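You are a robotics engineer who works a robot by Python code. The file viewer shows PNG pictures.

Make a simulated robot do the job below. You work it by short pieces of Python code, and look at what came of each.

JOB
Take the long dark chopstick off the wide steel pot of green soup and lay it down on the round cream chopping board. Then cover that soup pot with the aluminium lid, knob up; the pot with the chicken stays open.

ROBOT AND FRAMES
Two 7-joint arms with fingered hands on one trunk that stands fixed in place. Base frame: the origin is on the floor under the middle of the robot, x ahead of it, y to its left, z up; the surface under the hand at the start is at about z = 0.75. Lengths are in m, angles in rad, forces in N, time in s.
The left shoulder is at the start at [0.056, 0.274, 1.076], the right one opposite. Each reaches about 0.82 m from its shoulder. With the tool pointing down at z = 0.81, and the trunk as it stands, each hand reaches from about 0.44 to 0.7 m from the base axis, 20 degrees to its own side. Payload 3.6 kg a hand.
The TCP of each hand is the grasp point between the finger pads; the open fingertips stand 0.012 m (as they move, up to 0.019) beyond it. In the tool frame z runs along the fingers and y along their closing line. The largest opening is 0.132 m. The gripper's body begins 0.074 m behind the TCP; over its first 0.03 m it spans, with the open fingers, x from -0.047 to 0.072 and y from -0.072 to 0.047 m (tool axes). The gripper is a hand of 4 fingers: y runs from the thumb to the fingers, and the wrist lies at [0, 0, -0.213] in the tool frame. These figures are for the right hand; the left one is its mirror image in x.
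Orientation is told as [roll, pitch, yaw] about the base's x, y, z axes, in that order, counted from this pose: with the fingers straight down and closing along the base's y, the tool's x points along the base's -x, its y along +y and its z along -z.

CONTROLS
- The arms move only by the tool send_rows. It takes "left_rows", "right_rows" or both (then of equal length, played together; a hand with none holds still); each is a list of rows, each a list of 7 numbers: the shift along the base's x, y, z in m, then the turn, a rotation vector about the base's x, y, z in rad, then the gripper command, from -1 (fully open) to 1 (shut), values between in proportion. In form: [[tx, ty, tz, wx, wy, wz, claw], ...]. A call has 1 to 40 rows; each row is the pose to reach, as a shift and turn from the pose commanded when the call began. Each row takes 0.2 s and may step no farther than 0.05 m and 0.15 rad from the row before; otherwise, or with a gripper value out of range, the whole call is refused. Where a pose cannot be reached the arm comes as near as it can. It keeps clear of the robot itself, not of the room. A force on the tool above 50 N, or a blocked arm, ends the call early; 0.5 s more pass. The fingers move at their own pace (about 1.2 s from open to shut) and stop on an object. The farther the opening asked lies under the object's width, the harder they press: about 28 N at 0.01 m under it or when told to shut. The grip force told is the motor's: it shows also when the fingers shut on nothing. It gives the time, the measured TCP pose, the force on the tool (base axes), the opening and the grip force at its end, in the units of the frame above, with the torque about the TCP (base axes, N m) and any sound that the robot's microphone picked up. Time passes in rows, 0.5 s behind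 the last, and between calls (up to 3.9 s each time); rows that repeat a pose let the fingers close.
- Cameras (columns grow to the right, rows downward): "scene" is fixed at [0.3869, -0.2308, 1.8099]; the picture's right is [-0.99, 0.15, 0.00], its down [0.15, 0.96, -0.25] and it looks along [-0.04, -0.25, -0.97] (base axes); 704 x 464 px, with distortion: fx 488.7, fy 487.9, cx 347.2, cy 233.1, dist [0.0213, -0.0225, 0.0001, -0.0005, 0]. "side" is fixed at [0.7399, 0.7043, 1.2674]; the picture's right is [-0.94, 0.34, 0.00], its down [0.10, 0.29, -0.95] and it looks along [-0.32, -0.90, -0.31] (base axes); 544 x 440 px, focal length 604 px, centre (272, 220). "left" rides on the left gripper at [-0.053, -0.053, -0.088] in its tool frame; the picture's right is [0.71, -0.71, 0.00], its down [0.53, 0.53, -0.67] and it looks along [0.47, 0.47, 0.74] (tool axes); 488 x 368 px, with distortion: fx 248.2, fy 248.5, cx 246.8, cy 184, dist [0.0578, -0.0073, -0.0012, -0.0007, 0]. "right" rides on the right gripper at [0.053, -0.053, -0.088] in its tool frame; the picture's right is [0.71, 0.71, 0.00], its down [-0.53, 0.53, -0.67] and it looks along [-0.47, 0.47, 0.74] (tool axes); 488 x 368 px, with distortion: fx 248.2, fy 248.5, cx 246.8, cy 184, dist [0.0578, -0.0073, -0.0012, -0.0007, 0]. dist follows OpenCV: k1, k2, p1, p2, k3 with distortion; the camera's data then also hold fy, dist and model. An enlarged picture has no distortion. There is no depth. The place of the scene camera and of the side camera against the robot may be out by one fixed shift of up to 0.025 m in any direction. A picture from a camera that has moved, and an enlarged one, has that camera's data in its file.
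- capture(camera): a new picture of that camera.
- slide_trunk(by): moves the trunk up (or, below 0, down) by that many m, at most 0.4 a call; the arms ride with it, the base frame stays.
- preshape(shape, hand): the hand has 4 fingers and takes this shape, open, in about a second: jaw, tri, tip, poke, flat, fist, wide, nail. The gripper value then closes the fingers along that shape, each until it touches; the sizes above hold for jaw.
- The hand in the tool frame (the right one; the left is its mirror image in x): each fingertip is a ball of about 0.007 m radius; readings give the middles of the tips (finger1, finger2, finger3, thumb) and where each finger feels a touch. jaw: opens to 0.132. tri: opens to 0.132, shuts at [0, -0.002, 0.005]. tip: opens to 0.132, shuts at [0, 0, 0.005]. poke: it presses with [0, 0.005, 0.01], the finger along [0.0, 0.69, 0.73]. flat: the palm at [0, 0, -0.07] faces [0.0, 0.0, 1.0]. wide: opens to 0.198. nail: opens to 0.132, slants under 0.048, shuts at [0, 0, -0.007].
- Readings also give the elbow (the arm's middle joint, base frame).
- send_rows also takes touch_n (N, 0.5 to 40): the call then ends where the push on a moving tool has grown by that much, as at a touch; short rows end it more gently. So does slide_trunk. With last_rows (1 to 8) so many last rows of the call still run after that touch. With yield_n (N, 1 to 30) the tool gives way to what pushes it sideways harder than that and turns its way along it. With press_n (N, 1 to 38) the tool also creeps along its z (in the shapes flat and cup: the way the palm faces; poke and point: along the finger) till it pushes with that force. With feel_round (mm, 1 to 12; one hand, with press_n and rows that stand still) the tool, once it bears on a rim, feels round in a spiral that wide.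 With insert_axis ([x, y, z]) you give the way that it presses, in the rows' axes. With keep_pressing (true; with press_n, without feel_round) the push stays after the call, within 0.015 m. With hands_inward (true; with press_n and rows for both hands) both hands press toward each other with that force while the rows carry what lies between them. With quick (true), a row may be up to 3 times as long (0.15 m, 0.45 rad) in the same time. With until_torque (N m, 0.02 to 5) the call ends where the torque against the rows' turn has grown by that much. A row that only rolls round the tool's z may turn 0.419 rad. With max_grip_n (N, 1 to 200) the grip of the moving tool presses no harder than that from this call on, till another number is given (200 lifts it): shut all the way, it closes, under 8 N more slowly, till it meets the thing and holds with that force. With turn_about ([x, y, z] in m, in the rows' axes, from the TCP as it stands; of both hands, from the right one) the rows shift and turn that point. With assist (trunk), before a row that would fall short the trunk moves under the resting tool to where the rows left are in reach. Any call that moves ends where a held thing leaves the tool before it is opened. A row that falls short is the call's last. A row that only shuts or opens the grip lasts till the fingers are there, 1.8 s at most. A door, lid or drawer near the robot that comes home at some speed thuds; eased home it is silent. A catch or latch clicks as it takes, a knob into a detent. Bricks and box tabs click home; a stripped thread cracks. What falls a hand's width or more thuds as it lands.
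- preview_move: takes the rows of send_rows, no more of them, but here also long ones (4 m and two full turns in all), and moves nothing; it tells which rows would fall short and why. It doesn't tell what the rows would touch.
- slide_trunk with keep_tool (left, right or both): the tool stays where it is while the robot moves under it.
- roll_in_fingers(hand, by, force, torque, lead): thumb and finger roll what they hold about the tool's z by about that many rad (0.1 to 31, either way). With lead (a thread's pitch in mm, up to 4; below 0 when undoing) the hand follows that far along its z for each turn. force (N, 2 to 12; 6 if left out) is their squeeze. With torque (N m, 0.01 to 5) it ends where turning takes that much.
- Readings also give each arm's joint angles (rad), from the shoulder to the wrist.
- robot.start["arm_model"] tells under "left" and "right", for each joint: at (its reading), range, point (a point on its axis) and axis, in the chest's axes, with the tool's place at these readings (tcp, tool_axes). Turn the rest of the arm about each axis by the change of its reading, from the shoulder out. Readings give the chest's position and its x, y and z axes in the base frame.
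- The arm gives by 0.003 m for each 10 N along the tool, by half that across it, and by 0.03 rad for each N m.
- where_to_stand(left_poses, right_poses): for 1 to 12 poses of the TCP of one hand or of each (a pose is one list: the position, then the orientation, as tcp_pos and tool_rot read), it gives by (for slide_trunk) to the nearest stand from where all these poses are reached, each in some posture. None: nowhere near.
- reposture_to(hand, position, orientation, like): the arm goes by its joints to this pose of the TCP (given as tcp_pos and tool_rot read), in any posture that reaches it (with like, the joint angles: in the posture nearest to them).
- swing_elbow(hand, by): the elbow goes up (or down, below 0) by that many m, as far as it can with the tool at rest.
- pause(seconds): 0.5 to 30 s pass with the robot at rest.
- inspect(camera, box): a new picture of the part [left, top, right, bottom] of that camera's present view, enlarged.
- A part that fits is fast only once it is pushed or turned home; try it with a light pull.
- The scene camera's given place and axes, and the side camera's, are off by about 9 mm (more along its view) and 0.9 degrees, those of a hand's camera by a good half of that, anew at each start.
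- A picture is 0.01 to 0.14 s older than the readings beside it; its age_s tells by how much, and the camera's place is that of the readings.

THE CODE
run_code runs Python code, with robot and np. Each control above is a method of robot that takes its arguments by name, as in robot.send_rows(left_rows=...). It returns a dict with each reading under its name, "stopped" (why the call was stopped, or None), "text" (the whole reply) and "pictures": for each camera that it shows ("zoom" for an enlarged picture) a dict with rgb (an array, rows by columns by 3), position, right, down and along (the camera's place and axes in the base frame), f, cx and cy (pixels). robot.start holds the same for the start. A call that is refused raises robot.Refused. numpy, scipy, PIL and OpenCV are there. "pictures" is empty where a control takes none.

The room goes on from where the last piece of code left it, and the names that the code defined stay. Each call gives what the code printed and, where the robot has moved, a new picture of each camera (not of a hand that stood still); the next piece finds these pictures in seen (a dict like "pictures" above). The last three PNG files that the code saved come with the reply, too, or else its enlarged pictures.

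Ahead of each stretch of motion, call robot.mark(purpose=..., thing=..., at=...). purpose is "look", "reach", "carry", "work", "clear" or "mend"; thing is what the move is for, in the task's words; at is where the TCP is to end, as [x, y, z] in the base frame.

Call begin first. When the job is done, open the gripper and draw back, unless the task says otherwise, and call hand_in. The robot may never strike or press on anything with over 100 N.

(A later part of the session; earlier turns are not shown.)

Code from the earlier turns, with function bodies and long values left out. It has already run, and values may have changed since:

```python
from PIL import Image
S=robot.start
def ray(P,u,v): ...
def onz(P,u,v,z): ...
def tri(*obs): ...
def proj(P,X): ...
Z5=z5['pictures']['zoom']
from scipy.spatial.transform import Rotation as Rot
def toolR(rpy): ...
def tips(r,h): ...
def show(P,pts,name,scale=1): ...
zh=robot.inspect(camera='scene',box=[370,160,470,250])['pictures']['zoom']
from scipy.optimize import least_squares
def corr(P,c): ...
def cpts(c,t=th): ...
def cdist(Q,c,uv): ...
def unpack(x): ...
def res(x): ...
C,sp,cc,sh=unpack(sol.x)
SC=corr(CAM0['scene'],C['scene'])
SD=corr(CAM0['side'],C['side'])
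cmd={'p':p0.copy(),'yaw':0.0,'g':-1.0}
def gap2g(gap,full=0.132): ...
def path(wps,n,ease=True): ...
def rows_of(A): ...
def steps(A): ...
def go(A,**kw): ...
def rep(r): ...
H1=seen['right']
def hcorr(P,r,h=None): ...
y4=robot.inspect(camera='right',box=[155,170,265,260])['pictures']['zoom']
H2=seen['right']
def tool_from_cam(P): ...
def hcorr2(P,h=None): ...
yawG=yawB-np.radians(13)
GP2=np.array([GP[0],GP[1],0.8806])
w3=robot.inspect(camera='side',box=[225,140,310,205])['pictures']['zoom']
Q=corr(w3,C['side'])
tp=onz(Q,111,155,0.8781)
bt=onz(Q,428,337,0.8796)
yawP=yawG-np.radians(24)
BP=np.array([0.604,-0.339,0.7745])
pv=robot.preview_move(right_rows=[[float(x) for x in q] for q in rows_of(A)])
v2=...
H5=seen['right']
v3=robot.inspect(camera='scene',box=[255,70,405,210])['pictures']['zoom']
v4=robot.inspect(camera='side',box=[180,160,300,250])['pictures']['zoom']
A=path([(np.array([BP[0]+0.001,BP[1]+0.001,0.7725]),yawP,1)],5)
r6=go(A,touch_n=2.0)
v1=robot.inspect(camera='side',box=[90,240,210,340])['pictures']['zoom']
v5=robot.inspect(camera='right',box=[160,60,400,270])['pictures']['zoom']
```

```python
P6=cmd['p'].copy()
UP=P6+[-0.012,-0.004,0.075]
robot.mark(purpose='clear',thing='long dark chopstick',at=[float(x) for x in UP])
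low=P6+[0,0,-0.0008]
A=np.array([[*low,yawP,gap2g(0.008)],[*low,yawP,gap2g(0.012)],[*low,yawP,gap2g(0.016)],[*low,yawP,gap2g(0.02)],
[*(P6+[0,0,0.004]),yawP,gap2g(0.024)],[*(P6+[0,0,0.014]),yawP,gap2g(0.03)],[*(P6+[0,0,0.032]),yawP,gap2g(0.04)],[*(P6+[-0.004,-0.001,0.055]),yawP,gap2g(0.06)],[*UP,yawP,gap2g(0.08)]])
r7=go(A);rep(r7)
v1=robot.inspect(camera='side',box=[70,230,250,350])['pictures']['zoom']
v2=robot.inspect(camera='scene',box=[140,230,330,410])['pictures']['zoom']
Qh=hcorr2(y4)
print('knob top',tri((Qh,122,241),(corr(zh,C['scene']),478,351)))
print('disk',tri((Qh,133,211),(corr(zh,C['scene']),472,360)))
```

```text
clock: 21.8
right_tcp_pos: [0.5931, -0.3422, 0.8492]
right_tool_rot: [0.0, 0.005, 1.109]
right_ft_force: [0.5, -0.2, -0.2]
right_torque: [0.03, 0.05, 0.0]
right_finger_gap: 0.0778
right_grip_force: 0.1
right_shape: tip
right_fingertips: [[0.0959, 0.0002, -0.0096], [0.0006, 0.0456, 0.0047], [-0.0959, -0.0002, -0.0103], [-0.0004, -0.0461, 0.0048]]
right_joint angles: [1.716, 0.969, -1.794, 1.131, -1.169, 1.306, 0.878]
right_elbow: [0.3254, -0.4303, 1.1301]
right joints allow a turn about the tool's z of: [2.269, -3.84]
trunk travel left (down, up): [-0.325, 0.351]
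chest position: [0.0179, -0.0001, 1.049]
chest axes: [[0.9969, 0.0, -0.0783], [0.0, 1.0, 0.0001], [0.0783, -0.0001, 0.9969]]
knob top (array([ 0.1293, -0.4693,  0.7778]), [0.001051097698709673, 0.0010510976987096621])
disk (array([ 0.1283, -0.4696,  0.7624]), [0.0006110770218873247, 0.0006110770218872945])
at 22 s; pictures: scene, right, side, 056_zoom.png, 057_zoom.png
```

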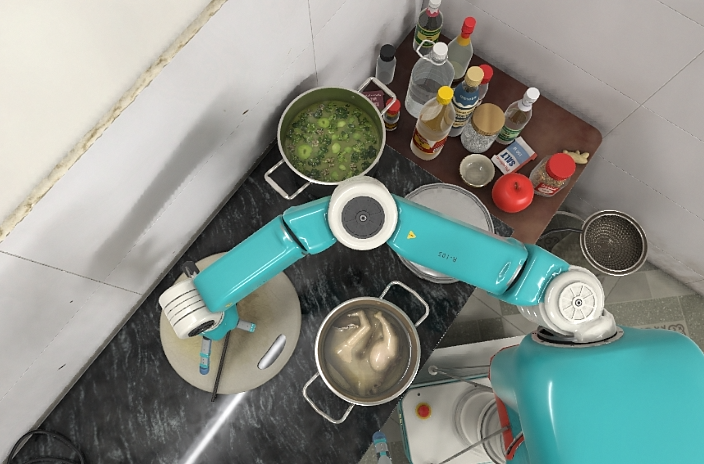

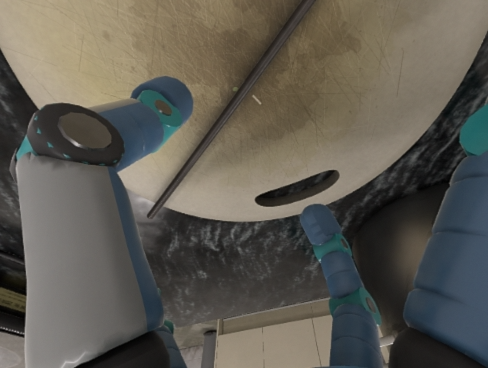

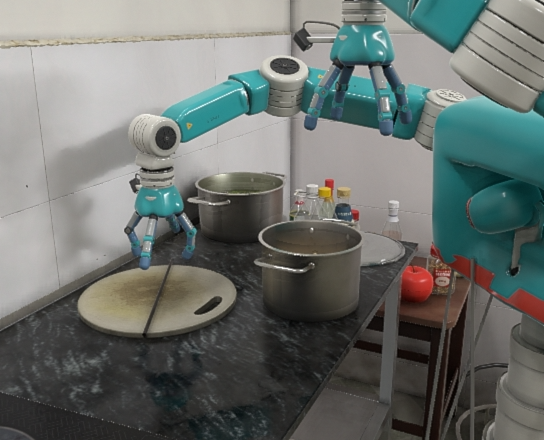

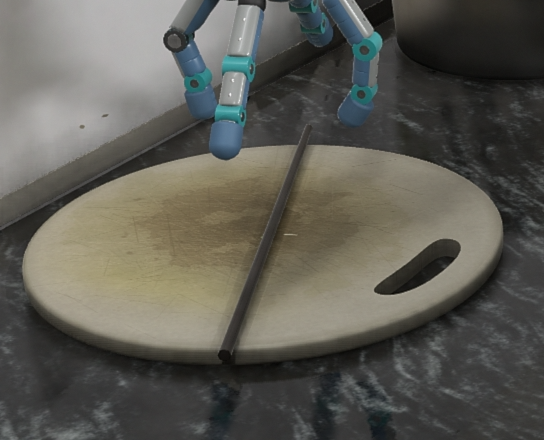

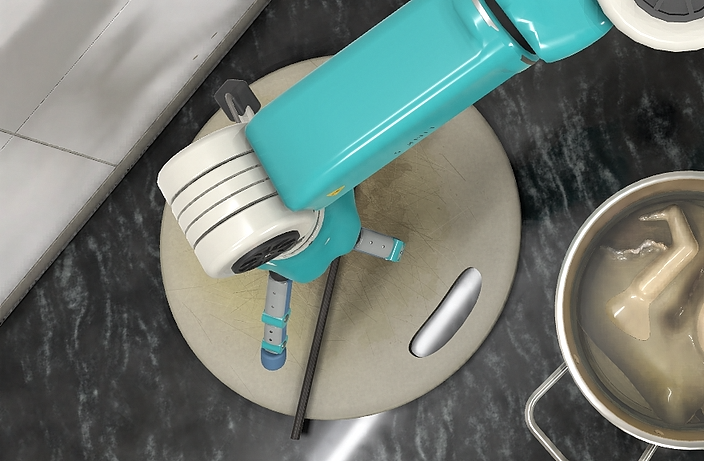

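```python
from scipy.ndimage import map_coordinates, gaussian_filter
def edge_pts(Q,c,dr,ts,sign,chan=None,n=41):
    im=gaussian_filter(Q['rgb'].astype(float)[...,2] if chan=='b' else Q['rgb'].astype(float).mean(2),0.7)
    out=[]
    for t in ts:
        rr=c[3]+np.linspace(-dr,dr,n)
        p=proj(Q,np.stack([c[0]+rr*np.cos(t),c[1]+rr*np.sin(t),c[2]+0*rr],1))
        if p.min()<1 or p[:,0].max()>im.shape[1]-2 or p[:,1].max()>im.shape[0]-2: continue
        v=map_coordinates(im,[p[:,1],p[:,0]],order=1);g=np.gradient(v)*sign
        i=np.argmax(g)
        if 0<i<n-1 and g[i]>1.0: out.append(p[i])
    return np.array(out)
ts=np.linspace(0,2*np.pi,72,endpoint=False)
Qa,Qb=corr(v3,C['scene']),corr(v4,C['side'])
ci=cc['soup'].copy();ci[3]=0.1035
ea=edge_pts(Qa,ci,0.004,ts,+1,'b')
eb=edge_pts(Qb,cc['soup'],0.004,np.radians(np.arange(-10,160,5)),-1)
for z in (0.873,0.8745,0.876):
    s=least_squares(lambda x:cdist(Qa,[x[0],x[1],z,x[2]],ea),[.34,-.678,.1035],loss='soft_l1',f_scale=.5,x_scale=.01)
    print(z,s.x,np.std(s.fun),len(ea))
    s=least_squares(lambda x:cdist(Qb,[x[0],x[1],z,x[2]],np.vstack([eb,[[69,125],[478,120],[274,70]]])),[.34,-.678,.11],loss='soft_l1',f_scale=.5,x_scale=.01)
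    print('  side',s.x,np.std(s.fun),len(eb))
# hand views of the inner edge
for nm,P in (('H1',H1),('H2',H2)):
    Q=hcorr2(P);pts=cpts(ci,ts);ok=(pts-Q['position'])@Q['along']>0.04
    show(Q,np.vstack([pts[ok],cpts(cc['soup'],ts)[ok]]),nm+'.png',2)
K=np.array([0.129,-0.4693,0.778]);PC=np.array([0.3395,-0.6782,0.90])
for yaw in (0.0,0.4,-0.4):
    W=[([0.45,-0.45,0.93],yawP*.6+yaw*.4),([0.25,-0.47,0.93],yawP*.2+yaw*.8),(K+[0,0,0.07],yaw),(K,yaw),(K+[0.02,-0.02,0.15],yaw),(PC+[0,0,0.03],yaw),(PC,yaw)]
    rows=[[*map(float,np.array(p)-cmd['p']),0,0,y-cmd['yaw'],0] for p,y in W]
    print(yaw,robot.preview_move(right_rows=rows)['text'])
print('oil cap',tri((SC,445,94),(SD,324,189)))
```

```text
0.873 [ 0.3395 -0.6796  0.1049] 0.39000196314870955 72
  side [ 0.3379 -0.6842  0.1101] 0.9447555331597047 28
0.8745 [ 0.3395 -0.6789  0.1047] 0.3900019629576954 72
  side [ 0.3396 -0.6786  0.1096] 0.9447555335397688 28
0.876 [ 0.3396 -0.6781  0.1045] 0.3900019629553565 72
  side [ 0.3412 -0.673   0.1092] 0.9447555379091243 28
0.0 right hand would fall short: row 3, 4, 5 (row 3: joint 2, 4 at its end (1 is at the shoulder); short by 0.078 m and 0.122 rad; another posture of the arm reaches the last pose; with assist the robot looks for a place from which the rows are in reach)
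right fingertips at the last pose, as now bent (base frame): [[0.243, -0.678, 0.911], [0.339, -0.633, 0.897], [0.435, -0.678, 0.912], [0.339, -0.724, 0.897]]
0.4 right hand would fall short: row 3, 4, 5 (row 3: joint 2, 4 at its end (1 is at the shoulder); short by 0.078 m and 0.087 rad; another posture of the arm reaches the last pose; with assist the robot looks for a place from which the rows are in reach)
right fingertips at the last pose, as now bent (base frame): [[0.25, -0.715, 0.911], [0.321, -0.637, 0.897], [0.427, -0.641, 0.912], [0.357, -0.72, 0.897]]
-0.4 right hand would fall short: row 3, 4, 5 (row 3: joint 2, 4 at its end (1 is at the shoulder); short by 0.077 m and 0.157 rad; another posture of the arm reaches the last pose; with assist the robot looks for a place from which the rows are in reach)
right fingertips at the last pose, as now bent (base frame): [[0.25, -0.641, 0.911], [0.356, -0.637, 0.897], [0.427, -0.715, 0.912], [0.321, -0.72, 0.897]]
oil cap (array([ 0.0746, -0.766 ,  0.812 ]), [0.0010114994370876516, 0.0010114994370876871])
at 22 s; pictures: scene, side, H1.png, H2.png
```

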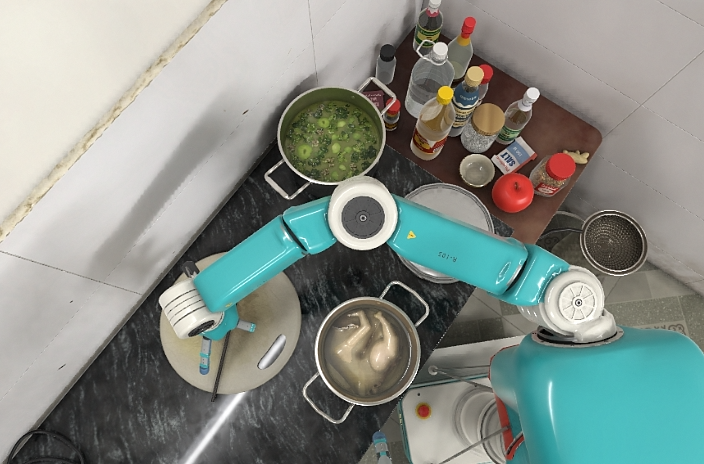

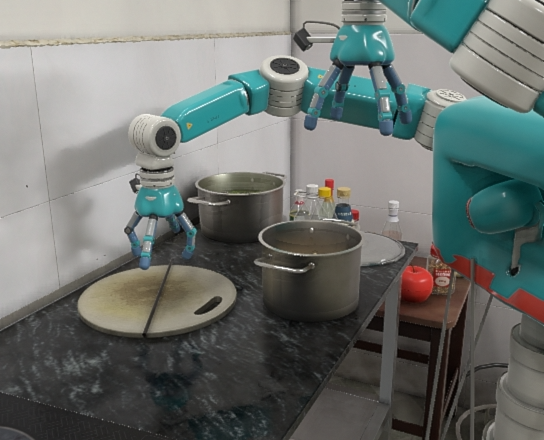

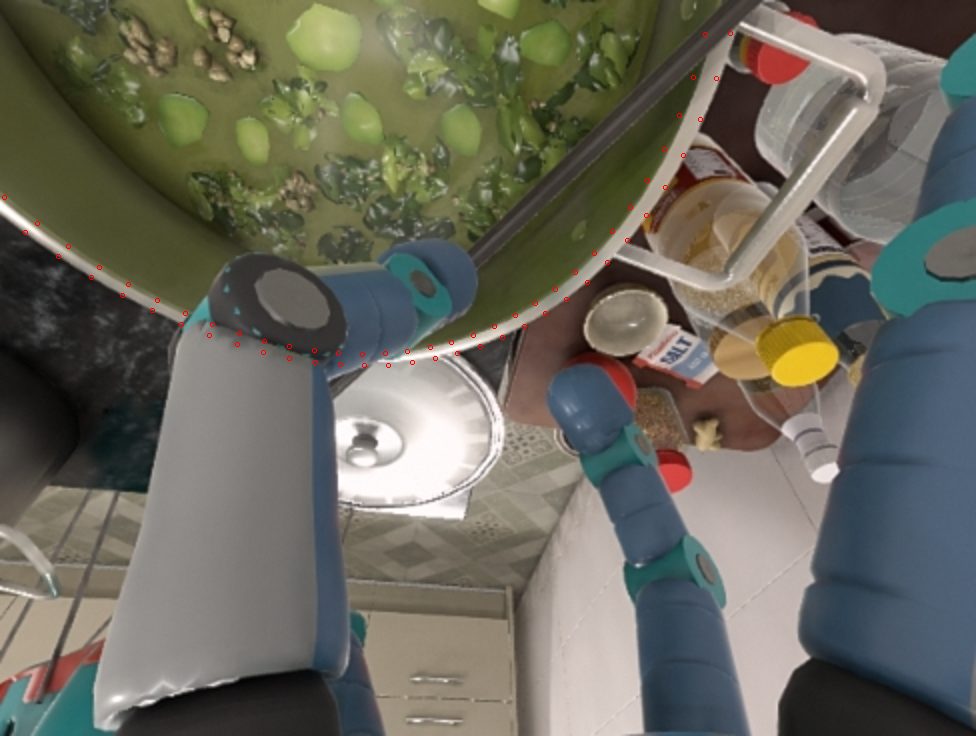

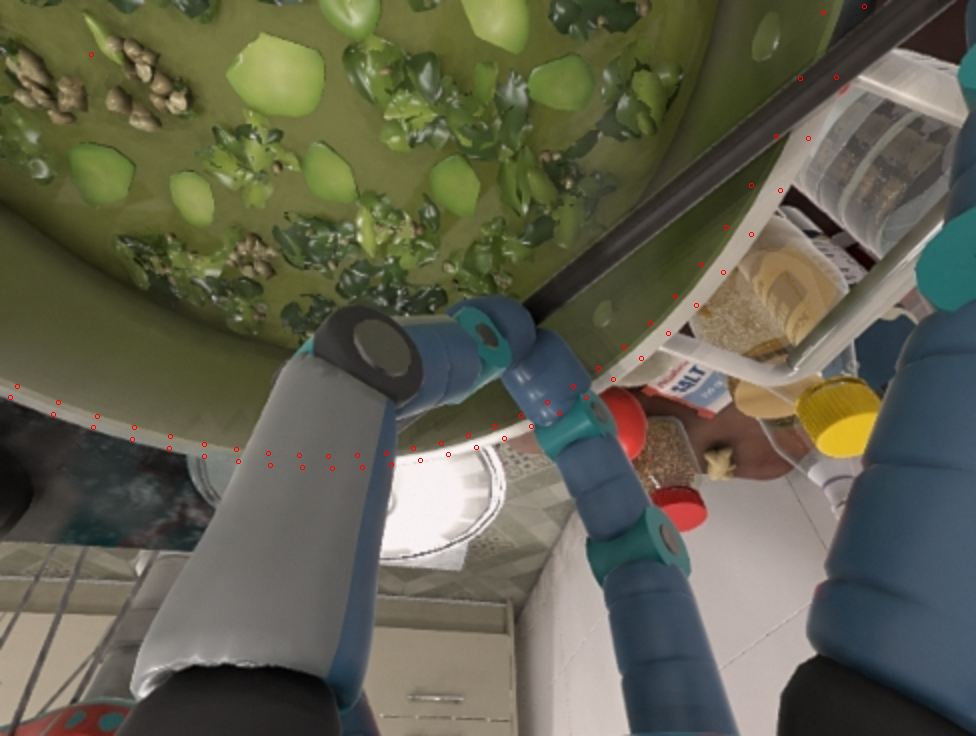

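```python
for yaw in (0.0,0.5,-0.5):
    poses=[[*map(float,p),0,0,yaw] for p in (K+[0,0,0.07],K,K+[0.02,-0.02,0.06],K+[0.05,-0.05,0.15],PC+[0,0,0.03],PC)]
    print(yaw,robot.where_to_stand(right_poses=poses)['text'])
M=S['arm_model']['right']
def fk(q):
    R=np.eye(3);t=np.zeros(3);pts=[]
    for i in range(7):
        a=np.array(M['axis'][i]);p=np.array(M['point'][i]);Ri=Rot.from_rotvec(a/np.linalg.norm(a)*(q[i]-M['at'][i])).as_matrix()
        pts.append(R@p+t)
        t=R@(p-Ri@p)+t;R=R@Ri
    return R@np.array(M['tcp'])+t,R@np.array(M['tool_axes']).T,np.array(pts)
CA=np.array(r7['chest axes']).T;CP=np.array(r7['chest position'])
p,R,pts=fk(r7['right_joint angles']);print(CA@p+CP,r7['right_tcp_pos'],CA@pts[3]+CP)
rng=np.array(M['range'])
def ik(P,yaw,dz,q0):
    Rt=toolR([0,0,yaw])
    def f(q):
        p,R,_=fk(q)
        m=np.minimum(q-rng[:,0],rng[:,1]-q)
        return np.concatenate([(CA@p+CP+[0,0,dz]-P)*100,Rot.from_matrix(CA@R@Rt.T).as_rotvec()*30,0.02*(q-q0),0.5*np.maximum(0,0.35-m)])
    s=least_squares(f,np.clip(q0,rng[:,0]+1e-3,rng[:,1]-1e-3),bounds=(rng[:,0],rng[:,1]))
    return s.x,np.linalg.norm(s.fun[:3])/100,CA@fk(s.x)[2][3]+CP+[0,0,dz]
for dz in (0,0.1,0.15,0.2,0.25,0.3):
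    q=np.array(r7['right_joint angles']);print('dz',dz)
    for P,y in (([0.4,-0.45,0.93],0.7),([0.25,-0.47,0.9],0.4),(K+[0,0,0.07],0.2),(K,0.2),(K+[0.04,-0.04,0.14],0.2),(PC,0.2)):
        q,e,el=ik(np.array(P),y,dz,q);print('  ',np.round(q,2),round(e,3),el)
```

```text
0.0 by: 0.1
0.5 by: 0.1
-0.5 by: 0.1
[ 0.5923 -0.3421  0.8519] [0.5931, -0.3422, 0.8492] [ 0.3245 -0.4301  1.1296]
dz 0
   [ 1.86  1.74 -1.76  1.93 -1.27  1.44  1.37] 0.0 [ 0.1347 -0.5623  1.171 ]
   [ 1.95  2.26 -1.88  2.38 -1.4   1.5   1.64] 0.0 [-0.02   -0.5731  1.1282]
   [ 1.02  2.57 -1.57  2.51 -1.31  0.93  1.43] 0.026 [-0.0832 -0.4992  1.2328]
   [ 1.72  2.57 -2.3   2.51 -1.83  1.14  1.63] 0.015 [-0.1168 -0.5317  1.1135]
   [ 1.58  2.57 -1.57  2.42 -1.28  1.47  1.52] 0.004 [-0.1124 -0.5238  1.1552]
   [ 1.49  1.94 -1.66  1.43 -1.22  1.39  1.11] 0.0 [ 0.0712 -0.5774  1.1537]
dz 0.1
   [ 1.7   1.67 -1.89  1.96 -1.4   1.16  1.41] 0.0 [ 0.1566 -0.5614  1.253 ]
   [ 1.86  2.14 -2.22  2.37 -1.67  1.15  1.71] 0.0 [ 0.0104 -0.5784  1.2339]
   [ 1.81  2.57 -2.49  2.51 -2.    1.12  1.7 ] 0.006 [-0.1157 -0.5348  1.195 ]
   [ 1.09  1.99 -2.23  2.43 -2.46  0.59  2.4 ] 0.0 [ 0.0405 -0.5806  1.2431]
   [ 0.98  2.42 -1.59  2.46 -1.47  0.84  1.58] 0.0 [-0.0483 -0.5256  1.3214]
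   [ 1.06  1.85 -1.51  1.43 -1.17  1.11  1.1 ] 0.0 [ 0.0935 -0.5817  1.2311]
dz 0.15
   [ 1.61  1.6  -1.94  1.93 -1.46  1.02  1.44] 0.0 [ 0.1752 -0.5582  1.2897]
   [ 1.64  1.99 -2.22  2.33 -1.79  0.92  1.81] 0.0 [ 0.0522 -0.5804  1.2932]
   [ 1.15  2.09 -2.23  2.48 -2.33  0.63  2.25] 0.0 [ 0.0154 -0.5744  1.3056]
   [-0.65  1.64 -0.37  2.29 -2.36  0.74  2.24] 0.0 [-0.0022 -0.5933  1.2172]
   [ 0.42  2.29 -1.29  2.42 -1.61  0.52  1.76] 0.0 [ 0.0257 -0.5372  1.3808]
   [ 0.64  1.75 -1.14  1.38 -1.22  1.05  1.11] 0.0 [ 0.1002 -0.5872  1.248 ]
dz 0.2
   [ 1.52  1.51 -1.98  1.88 -1.51  0.9   1.47] 0.0 [ 0.1962 -0.553   1.3208]
   [ 1.46  1.83 -2.22  2.25 -1.92  0.74  1.94] 0.0 [ 0.0977 -0.5806  1.3328]
   [-0.81  1.72 -0.22  2.33 -2.33  0.7   2.28] 0.0 [ 0.0072 -0.5915  1.2933]
   [-0.54  1.41 -0.45  2.15 -2.39  0.83  2.09] 0.0 [-0.0323 -0.5852  1.2015]
   [-0.81  1.13  0.47  2.3  -1.98  1.42  1.63] 0.0 [-0.1114 -0.5552  1.1863]
   [ 0.07  1.17  0.12  1.29 -1.98  1.55  1.08] 0.0 [ 0.0713 -0.5708  1.1304]
dz 0.25
   [ 1.41  1.42 -1.99  1.8  -1.56  0.79  1.49] 0.0 [ 0.2168 -0.5459  1.3455]
   [ 1.18  1.69 -2.05  2.16 -2.05  0.64  2.07] 0.0 [ 0.1294 -0.5807  1.3517]
   [-0.11  1.68 -1.03  2.23 -2.52  0.64  2.45] 0.0 [ 0.0411 -0.5958  1.306 ]
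   [-0.19  1.42 -0.93  2.   -2.51  0.68  2.28] 0.0 [ 0.0149 -0.5874  1.2293]
   [-0.8   1.99 -0.22  2.21 -2.06  0.46  2.2 ] 0.0 [ 0.072  -0.5772  1.3951]
   [ 0.17  1.34 -0.39  1.19 -1.68  1.2   1.11] 0.0 [ 0.0883 -0.5819  1.2198]
dz 0.3
   [ 1.3   1.32 -1.99  1.69 -1.59  0.7   1.51] 0.0 [ 0.2347 -0.5366  1.3642]
   [ 0.99  1.56 -1.95  2.03 -2.16  0.58  2.16] 0.0 [ 0.1503 -0.5782  1.3622]
   [-0.16  1.5  -0.97  2.07 -2.52  0.67  2.34] 0.0 [ 0.0249 -0.5921  1.3015]
   [-0.18  1.25 -0.92  1.82 -2.51  0.67  2.17] 0.0 [ 0.0054 -0.5716  1.2318]
   [-0.15  1.74 -0.85  2.13 -2.16  0.59  2.14] 0.0 [ 0.0458 -0.5943  1.3787]
   [ 0.29  1.3  -0.66  1.05 -1.59  1.05  1.06] 0.0 [ 0.1108 -0.5738  1.2564]
at 22 s; pictures: scene, side
```

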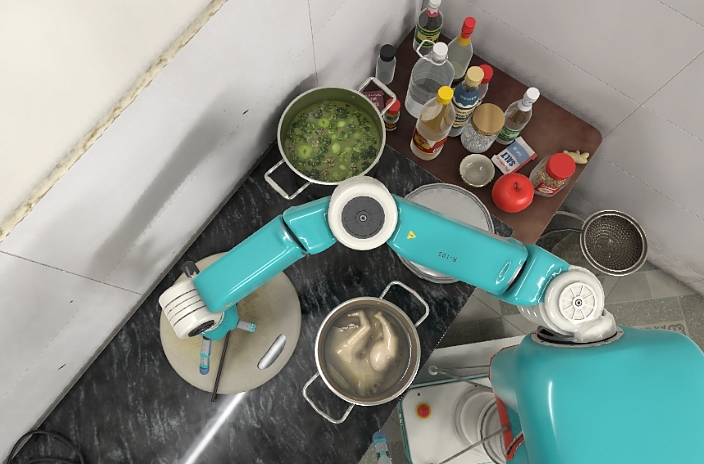

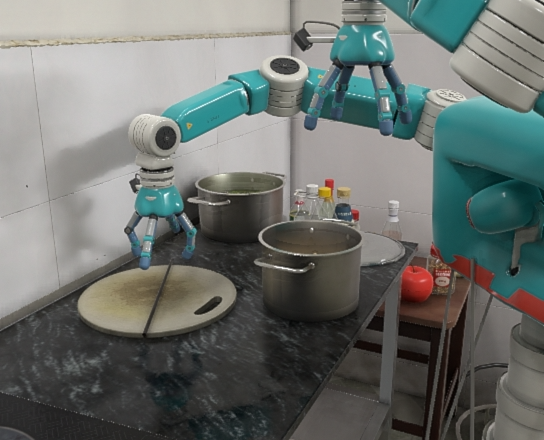

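```python
robot.mark(purpose='reach',thing='aluminium lid, by its knob',at=[float(x) for x in K])
r8=robot.slide_trunk(by=0.19);rep(r8);print(r8['left_tcp_pos'])
r8=robot.preshape(shape='jaw',hand='right');rep(r8)
cmd['p']=np.array(r8['right_tcp_pos']);cmd['g']=-1.0
for yaw in (0.0,0.4,0.8):
    W=[([0.42,-0.43,1.0],yawP*.6+yaw*.4),([0.22,-0.47,0.92],yawP*.2+yaw*.8),(K+[0,0,0.06],yaw),(K,yaw),(K+[0,0,0.03],yaw),(K+[0.01,-0.01,0.10],yaw),(K+[0.04,-0.04,0.15],yaw),(PC+[0,0,0.03],yaw),(PC,yaw)]
    rows=[[*map(float,np.array(p)-cmd['p']),0,0,y-cmd['yaw'],0] for p,y in W]
    print(yaw,robot.preview_move(right_rows=rows)['text'])
```

```text
clock: 24.6
right_tcp_pos: [0.593, -0.3409, 1.0386]
right_tool_rot: [0.001, 0.005, 1.109]
right_ft_force: [0.2, -0.3, -0.5]
right_torque: [0.02, 0.02, 0.02]
right_finger_gap: 0.0789
right_grip_force: 0.0
right_shape: tip
right_fingertips: [[0.0959, 0.0002, -0.0096], [0.0004, 0.0456, 0.0051], [-0.0959, -0.0002, -0.0103], [-0.0004, -0.0461, 0.0048]]
right_joint angles: [1.538, 0.895, -1.557, 1.007, -1.321, 1.429, 0.853]
right_elbow: [0.316, -0.4231, 1.2877]
trunk travel left (down, up): [-0.515, 0.161]
chest position: [0.0034, 0.0005, 1.2351]
chest axes: [[1.0, 0.0, -0.0094], [0.0, 1.0, 0.0001], [0.0094, -0.0001, 1.0]]
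[0.3512, -0.0574, 1.3082]
clock: 25.6
right_tcp_pos: [0.5929, -0.3409, 1.0388]
right_tool_rot: [0.001, 0.005, 1.109]
right_ft_force: [0.1, -0.6, 0.1]
right_torque: [-0.01, -0.03, 0.01]
right_finger_gap: 0.1284
right_grip_force: 0.0
right_shape: jaw
right_fingertips: [[0.0733, -0.0001, 0.0052], [-0.0001, 0.0715, 0.0047], [-0.0744, 0.0001, 0.0051], [-0.0002, -0.0725, 0.005]]
right_joint angles: [1.538, 0.895, -1.557, 1.007, -1.319, 1.429, 0.853]
right_elbow: [0.3161, -0.4234, 1.2884]
trunk travel left (down, up): [-0.515, 0.161]
chest position: [0.0032, 0.0005, 1.2352]
chest axes: [[1.0, 0.0, -0.0093], [0.0, 1.0, 0.0001], [0.0093, -0.0001, 1.0]]
0.0 every row is in reach
right fingertips at the last pose, as now bent (base frame): [[0.265, -0.679, 0.896], [0.339, -0.607, 0.896], [0.413, -0.679, 0.896], [0.339, -0.751, 0.896]]
0.4 every row is in reach
right fingertips at the last pose, as now bent (base frame): [[0.271, -0.708, 0.896], [0.311, -0.613, 0.896], [0.407, -0.65, 0.896], [0.367, -0.745, 0.896]]
0.8 every row is in reach
right fingertips at the last pose, as now bent (base frame): [[0.287, -0.732, 0.896], [0.287, -0.629, 0.896], [0.39, -0.626, 0.896], [0.391, -0.729, 0.896]]
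at 26 s; pictures: scene, right, left, side
```

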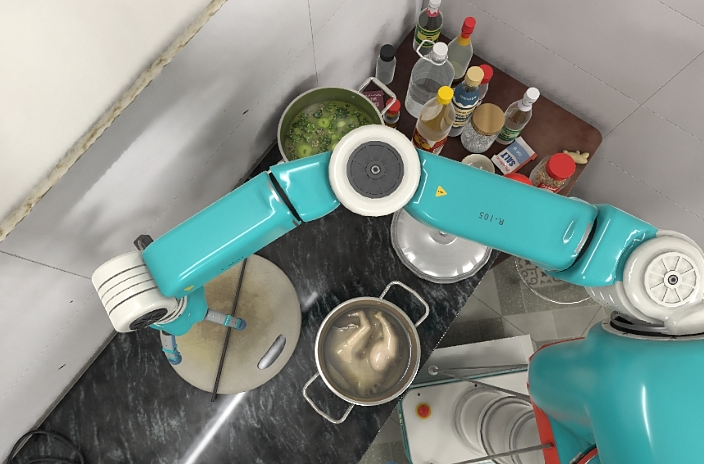

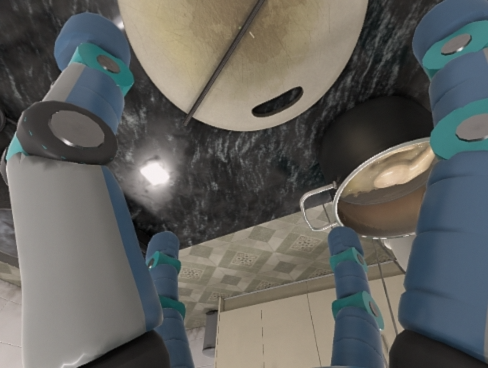

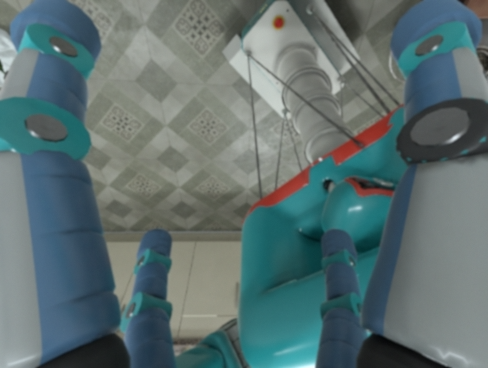

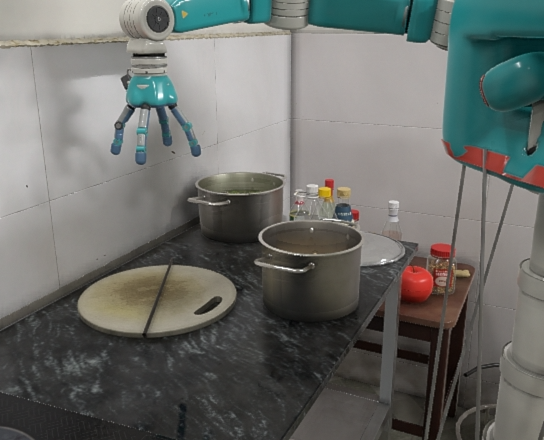

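```python
yawL=0.15
A=path([([0.40,-0.42,1.005],0.72,-0.6),([0.2,-0.466,0.925],0.27,-0.05),(K+[0,0,0.045],yawL,gap2g(0.05))],22)
print(steps(A))
pv=robot.preview_move(right_rows=[[float(x) for x in q] for q in rows_of(A)]);print(pv['text'])
if 'every row is in reach' in pv['text']:
    r9=go(A);rep(r9)
    k1=robot.inspect(camera='right',box=[150,20,350,200])['pictures']['zoom'];print(tool_from_cam(k1)[0],cmd)
    k2=robot.inspect(camera='side',box=[310,170,430,280])['pictures']['zoom']
```

```text
(np.float64(0.036176154318278586), np.float64(0.0784252067689658))
every row is in reach
right fingertips at the last pose, as now bent (base frame): [[0.055, -0.481, 0.819], [0.118, -0.399, 0.819], [0.202, -0.459, 0.819], [0.139, -0.541, 0.819]]
clock: 30.6
right_tcp_pos: [0.128, -0.4696, 0.8243]
right_tool_rot: [0.002, -0.001, 0.155]
right_ft_force: [0.6, -0.5, -0.4]
right_torque: [-0.01, 0.03, 0.0]
right_finger_gap: 0.0483
right_grip_force: 0.1
right_shape: jaw
right_fingertips: [[0.0315, 0.0001, 0.0052], [0.0, 0.0321, 0.0049], [-0.0313, -0.0005, 0.0049], [-0.0004, -0.0324, 0.0065]]
right_joint angles: [0.75, 1.789, -1.986, 2.313, -2.555, 0.567, 2.613]
right_elbow: [0.0606, -0.5895, 1.2937]
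right joints allow a turn about the tool's z of: [0.349, -5.76]
trunk travel left (down, up): [-0.515, 0.161]
chest position: [0.0028, 0.0003, 1.2412]
chest axes: [[1.0, 0.0, -0.0081], [0.0, 1.0, 0.0], [0.0081, 0.0, 1.0]]
[ 0.1281 -0.4701  0.8213] {'p': array([ 0.129 , -0.4693,  0.823 ]), 'yaw': 0.15, 'g': 0.24242424242424246}
at 31 s; pictures: scene, right, side, 075_zoom.png, 076_zoom.png
```

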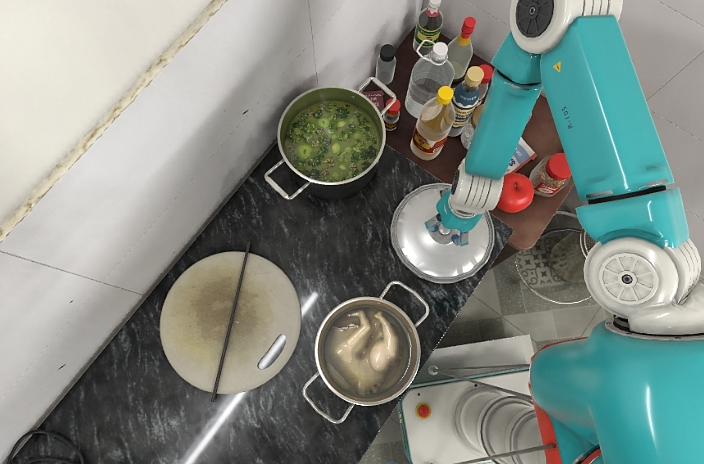

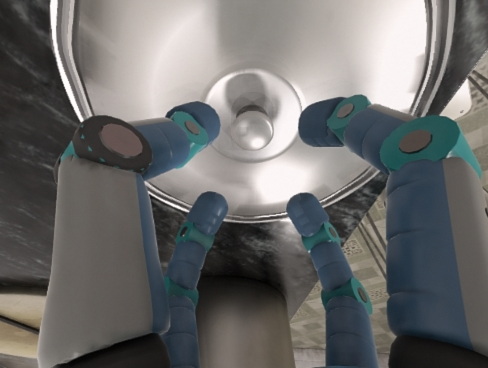

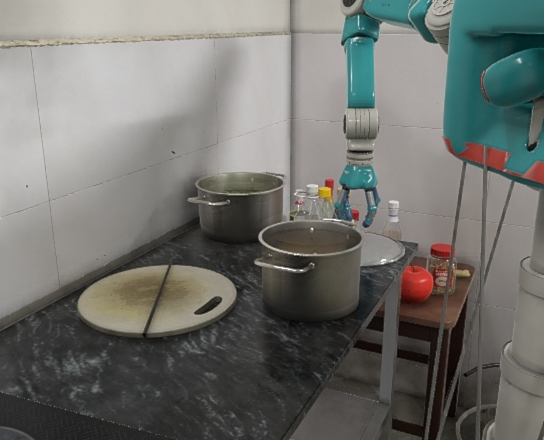

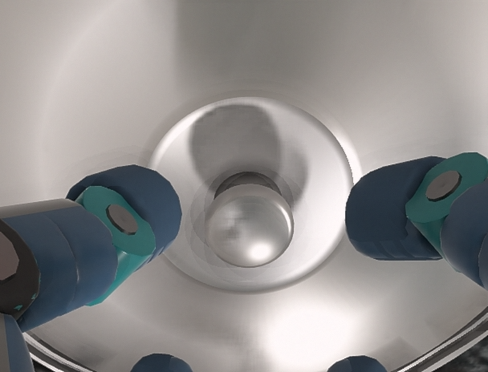

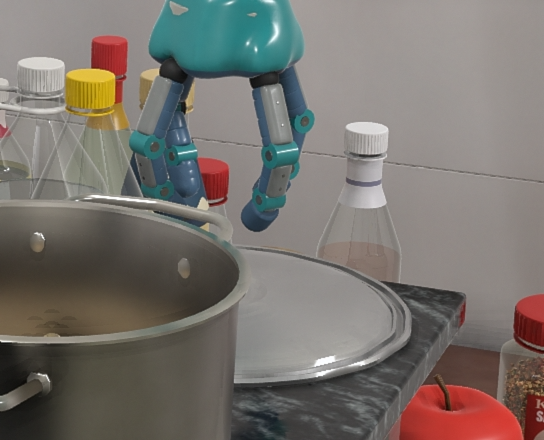

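```python
Qk=hcorr2(k1);Qy=hcorr2(y4);Qs=corr(zh,C['scene'])
obs={'dish':[(Qk,[(148,186),(362,195),(250,96),(252,293)]),(Qy,[(209,217),(125,159),(135,264)]),(Qs,[(400,360),(545,360),(472,290),(472,431)])],
'head':[(Qk,[(206,226),(294,226)]),(Qy,[(89,238),(156,238)]),(Qs,[(448,353),(508,353),(478,323),(478,382)])]}
for n,Lq in obs.items():
    s=least_squares(lambda c:np.concatenate([cdist(Q,c,uv)/Q['f']*np.linalg.norm(Q['position']-c[:3]) for Q,uv in Lq])*1000,[.129,-.469,.77,.03 if n=='dish' else .012],x_scale=.01)
    print(n,s.x,np.round(s.fun,2))
print(tri((Qk,250,225),(Qy,122,238),(Qs,478,353)))
kc=np.array([0.129,-0.4693])
def prof(Q,name,sc):
    pts=np.vstack([cpts([*kc,z,r],np.linspace(0,2*np.pi,40)) for z,r in ((0.777,.012),(0.760,.009),(0.764,.030))])
    show(Q,pts,name,sc)
k3=robot.inspect(camera='right',box=[205,75,305,165])['pictures']['zoom']
prof(hcorr2(k3),'a.png',2);Image.fromarray(k3['rgb']).resize((976,744),Image.BICUBIC).save('b.png');prof(Qy,'c.png',2)
```

```text
dish [ 0.1283 -0.4679  0.7644  0.031 ] [ 1.32 -1.72  1.27 -1.45  0.11 -2.16  0.71  0.28  0.3  -1.4   1.65]
head [ 0.1284 -0.4687  0.7778  0.0127] [ 0.99  0.18 -0.9  -0.27  0.03  0.21 -0.54  0.31]
(array([ 0.1289, -0.4684,  0.7762]), [0.0007294624596485688, 0.0012326397532146996, 0.0012112850348910008])
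at 31 s; pictures: a.png, b.png, c.png
```

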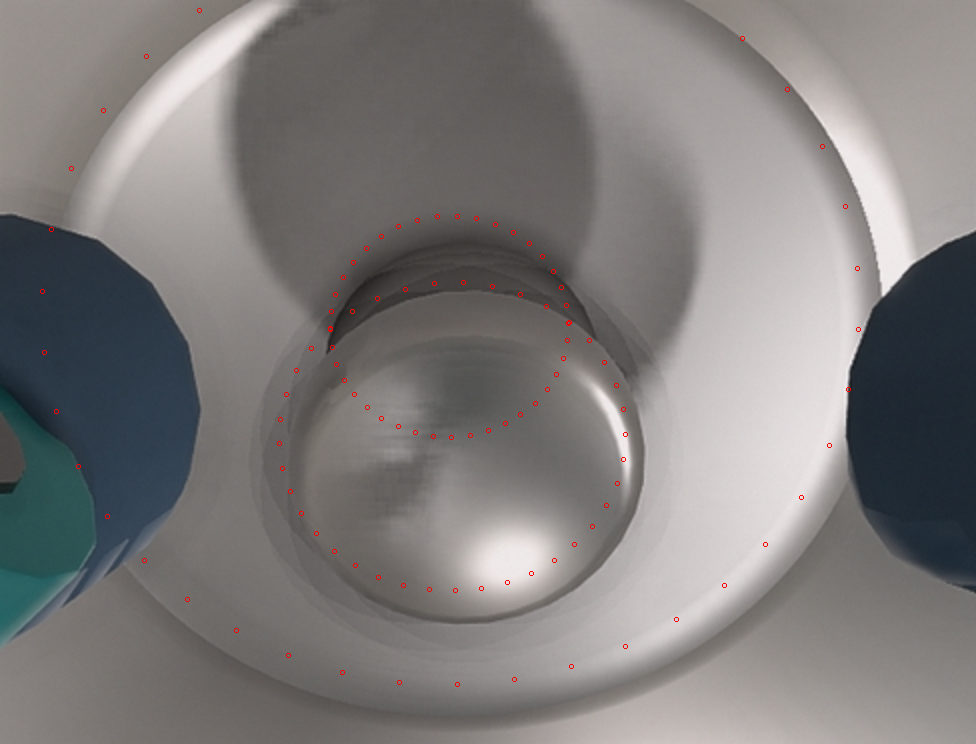

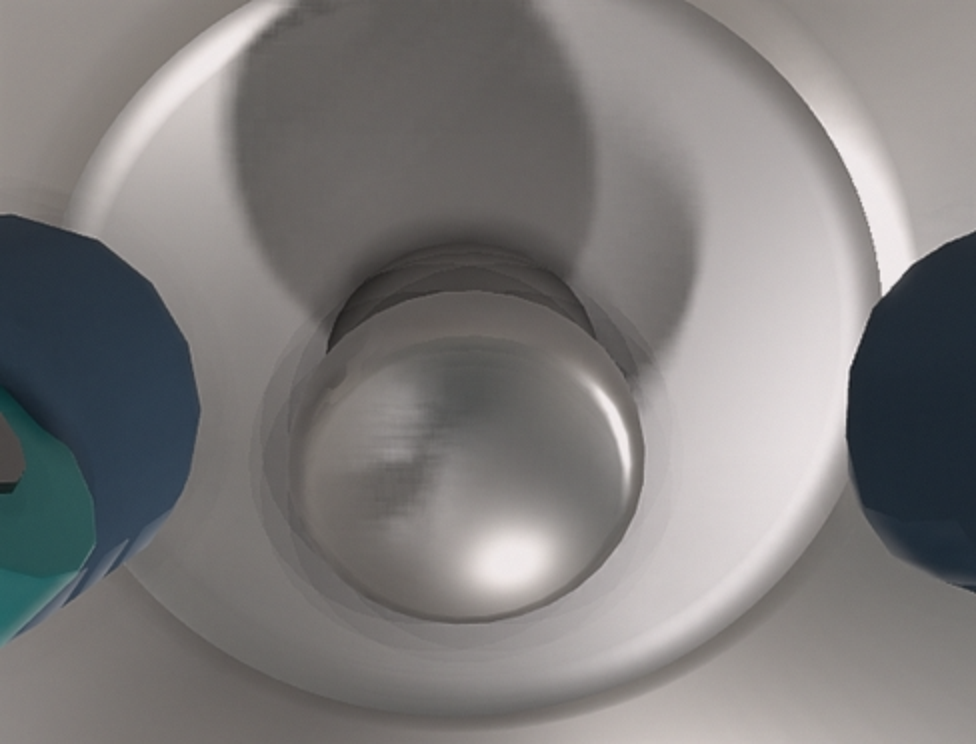

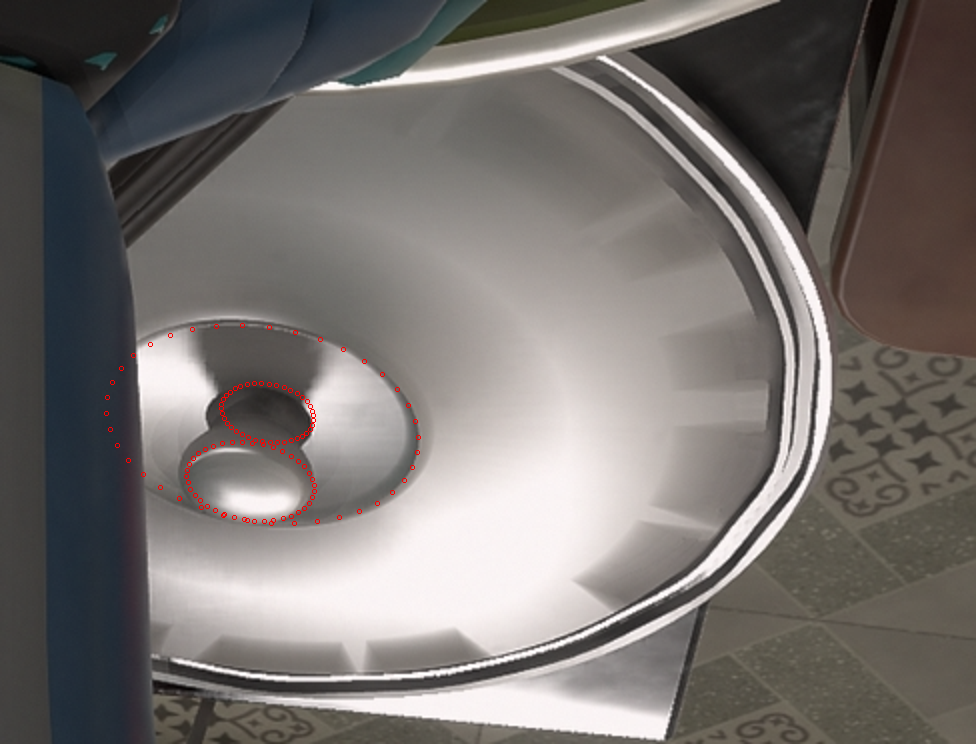

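```python
KG=np.array([0.1292,-0.4682,0.7755])
A=path([(KG+[0,0,0.014],yawL,gap2g(0.04)),(KG,yawL,gap2g(0.038))],6)
r10=go(A,touch_n=2.5);rep(r10);print(r10['stopped'])
k4=robot.inspect(camera='right',box=[160,80,350,250])['pictures']['zoom'];print(tool_from_cam(k4)[0],cmd)
```

```text
clock: 33.4
right_tcp_pos: [0.1286, -0.4687, 0.7767]
right_tool_rot: [0.002, -0.001, 0.155]
right_ft_force: [0.2, -0.7, -0.2]
right_torque: [0.01, 0.0, 0.01]
right_finger_gap: 0.0376
right_grip_force: 0.2
right_shape: jaw
right_fingertips: [[0.025, -0.0002, 0.0049], [0.0003, 0.0249, 0.0051], [-0.0251, 0.0008, 0.0049], [0.0, -0.0255, 0.0049]]
right_touch: [-, -, -, [0.0, -0.0268, 0.0133]]
right_joint angles: [0.578, 1.635, -1.862, 2.178, -2.653, 0.559, 2.719]
right_elbow: [0.0802, -0.5899, 1.2496]
right joints allow a turn about the tool's z of: [0.349, -5.934]
trunk travel left (down, up): [-0.519, 0.157]
chest position: [0.0007, -0.0013, 1.2421]
chest axes: [[1.0, 0.0, -0.0079], [0.0, 1.0, 0.0001], [0.0079, -0.0001, 1.0]]
stopped in row 6 (right hand): the force on the tool changed by as much as was asked; the commanded pose now lies on the row's line, as far along as the tool got
stopped in row 6 (right hand): the force on the tool changed by as much as was asked; the commanded pose now lies on the row's line, as far along as the tool got
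[ 0.1284 -0.4694  0.776 ] {'p': array([ 0.1286, -0.4687,  0.7767]), 'yaw': 0.15, 'g': 0.4242424242424243}
at 33 s; pictures: scene, right, side, 080_zoom.png
```

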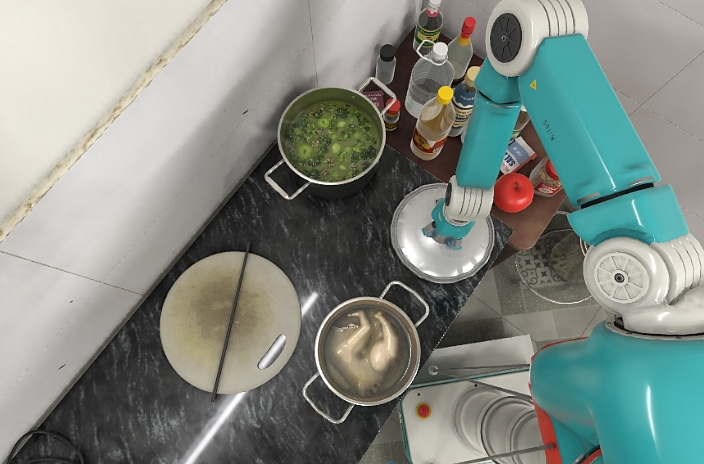

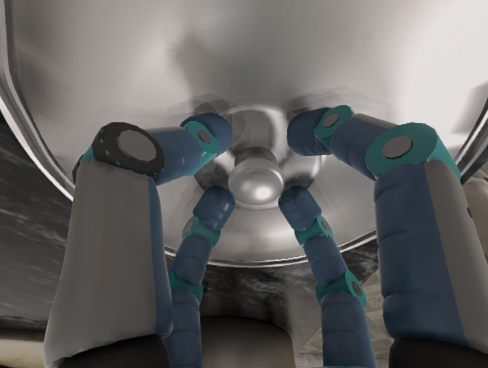

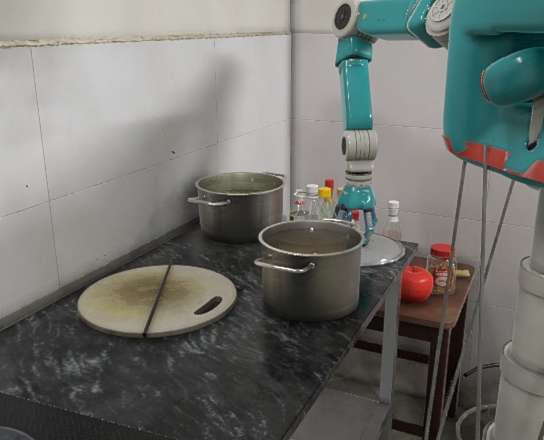

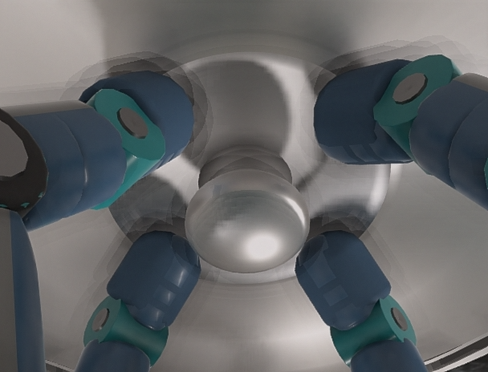

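```python
P10=cmd['p'].copy()
A=np.array([[*P10,yawL,1.0],[*P10,yawL,1.0]])
r11=go(A,max_grip_n=18);rep(r11)
k5=robot.inspect(camera='right',box=[160,80,350,250])['pictures']['zoom'];print(tool_from_cam(k5)[0],cmd)
H11=seen['right']
```

```text
clock: 34.3
right_tcp_pos: [0.1291, -0.4688, 0.7771]
right_tool_rot: [0.002, -0.002, 0.155]
right_ft_force: [0.8, -0.2, 2.8]
right_mean force: [0.35, -0.45, 1.07]
right_torque: [-0.02, 0.0, 0.0]
right_finger_gap: 0.0181
right_grip_force: 0.1
right_shape: jaw
right_fingertips: [[0.0149, -0.0003, 0.0048], [-0.0007, 0.0165, 0.0046], [-0.017, 0.0001, 0.0056], [0.0003, -0.0165, 0.006]]
right_touch: [-, -, [-0.0158, 0.0, 0.009], [-0.0004, -0.0141, 0.0084]]
right_joint angles: [0.578, 1.637, -1.862, 2.18, -2.653, 0.557, 2.717]
right_elbow: [0.0796, -0.5904, 1.2503]
right joints allow a turn about the tool's z of: [0.349, -5.934]
trunk travel left (down, up): [-0.519, 0.157]
chest position: [0.0008, -0.0012, 1.2421]
chest axes: [[1.0, 0.0, -0.008], [0.0, 1.0, 0.0], [0.008, 0.0, 1.0]]
[ 0.1289 -0.4695  0.7764] {'p': array([ 0.1286, -0.4687,  0.7767]), 'yaw': 0.15, 'g': 1.0}
at 34 s; pictures: scene, right, side, 083_zoom.png
```

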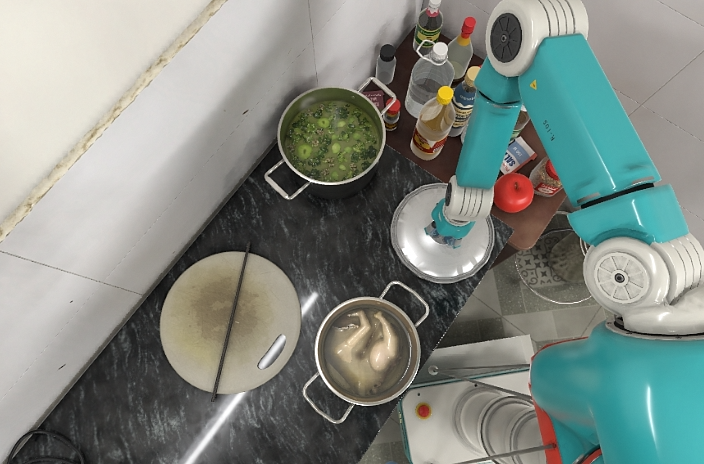

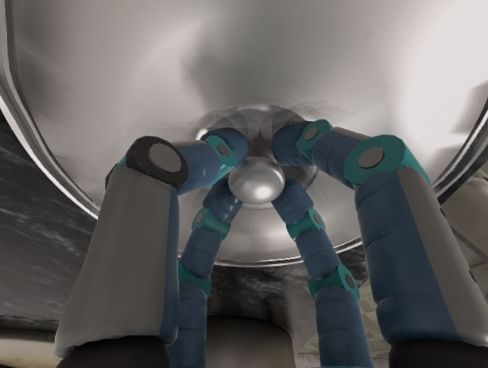

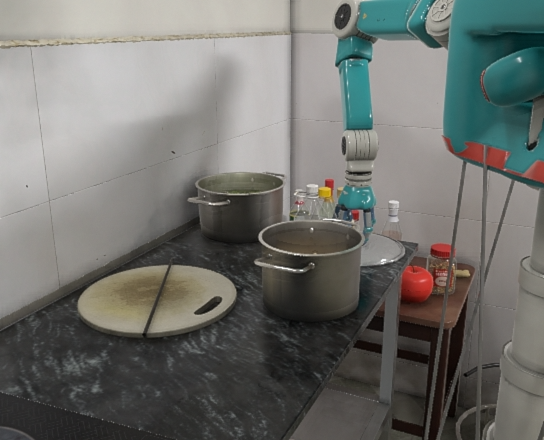

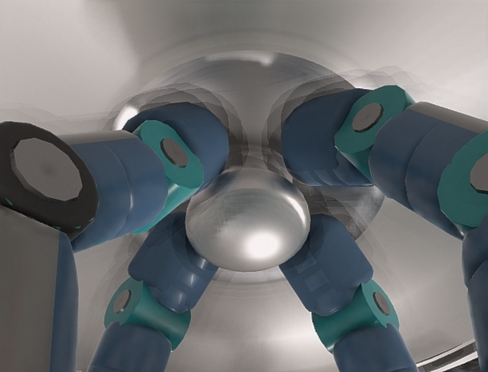

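```python
r12=robot.pause(seconds=0.5);rep(r12)
k5=robot.inspect(camera='right',box=[160,80,350,250])['pictures']['zoom'];print(tool_from_cam(k5)[0],cmd)
```

```text
clock: 34.8
right_tcp_pos: [0.1305, -0.4685, 0.7755]
right_tool_rot: [0.0, -0.001, 0.155]
right_ft_force: [0.1, -0.6, 1.4]
right_mean force: [0.16, -0.79, 3.28]
right_torque: [-0.09, -0.04, 0.02]
right_finger_gap: 0.0173
right_grip_force: 17.9
right_shape: jaw
right_fingertips: [[0.0132, 0.0005, 0.0051], [0.0003, 0.0149, 0.004], [-0.0155, 0.0001, 0.005], [0.0005, -0.0122, 0.0048]]
right_touch: [[0.0092, 0.0005, 0.0041], [0.0002, 0.0113, 0.0025], [-0.0132, 0.0003, 0.0065], [-0.0006, -0.0116, 0.006]]
right_joint angles: [0.576, 1.634, -1.861, 2.176, -2.655, 0.557, 2.721]
right_elbow: [0.0788, -0.5904, 1.2467]
trunk travel left (down, up): [-0.519, 0.157]
chest position: [0.0008, -0.0014, 1.2421]
chest axes: [[1.0, 0.0, -0.008], [0.0, 1.0, 0.0002], [0.008, -0.0002, 1.0]]
[ 0.1295 -0.4695  0.7752] {'p': array([ 0.1286, -0.4687,  0.7767]), 'yaw': 0.15, 'g': 1.0}
at 35 s; pictures: scene, side, 086_zoom.png
```

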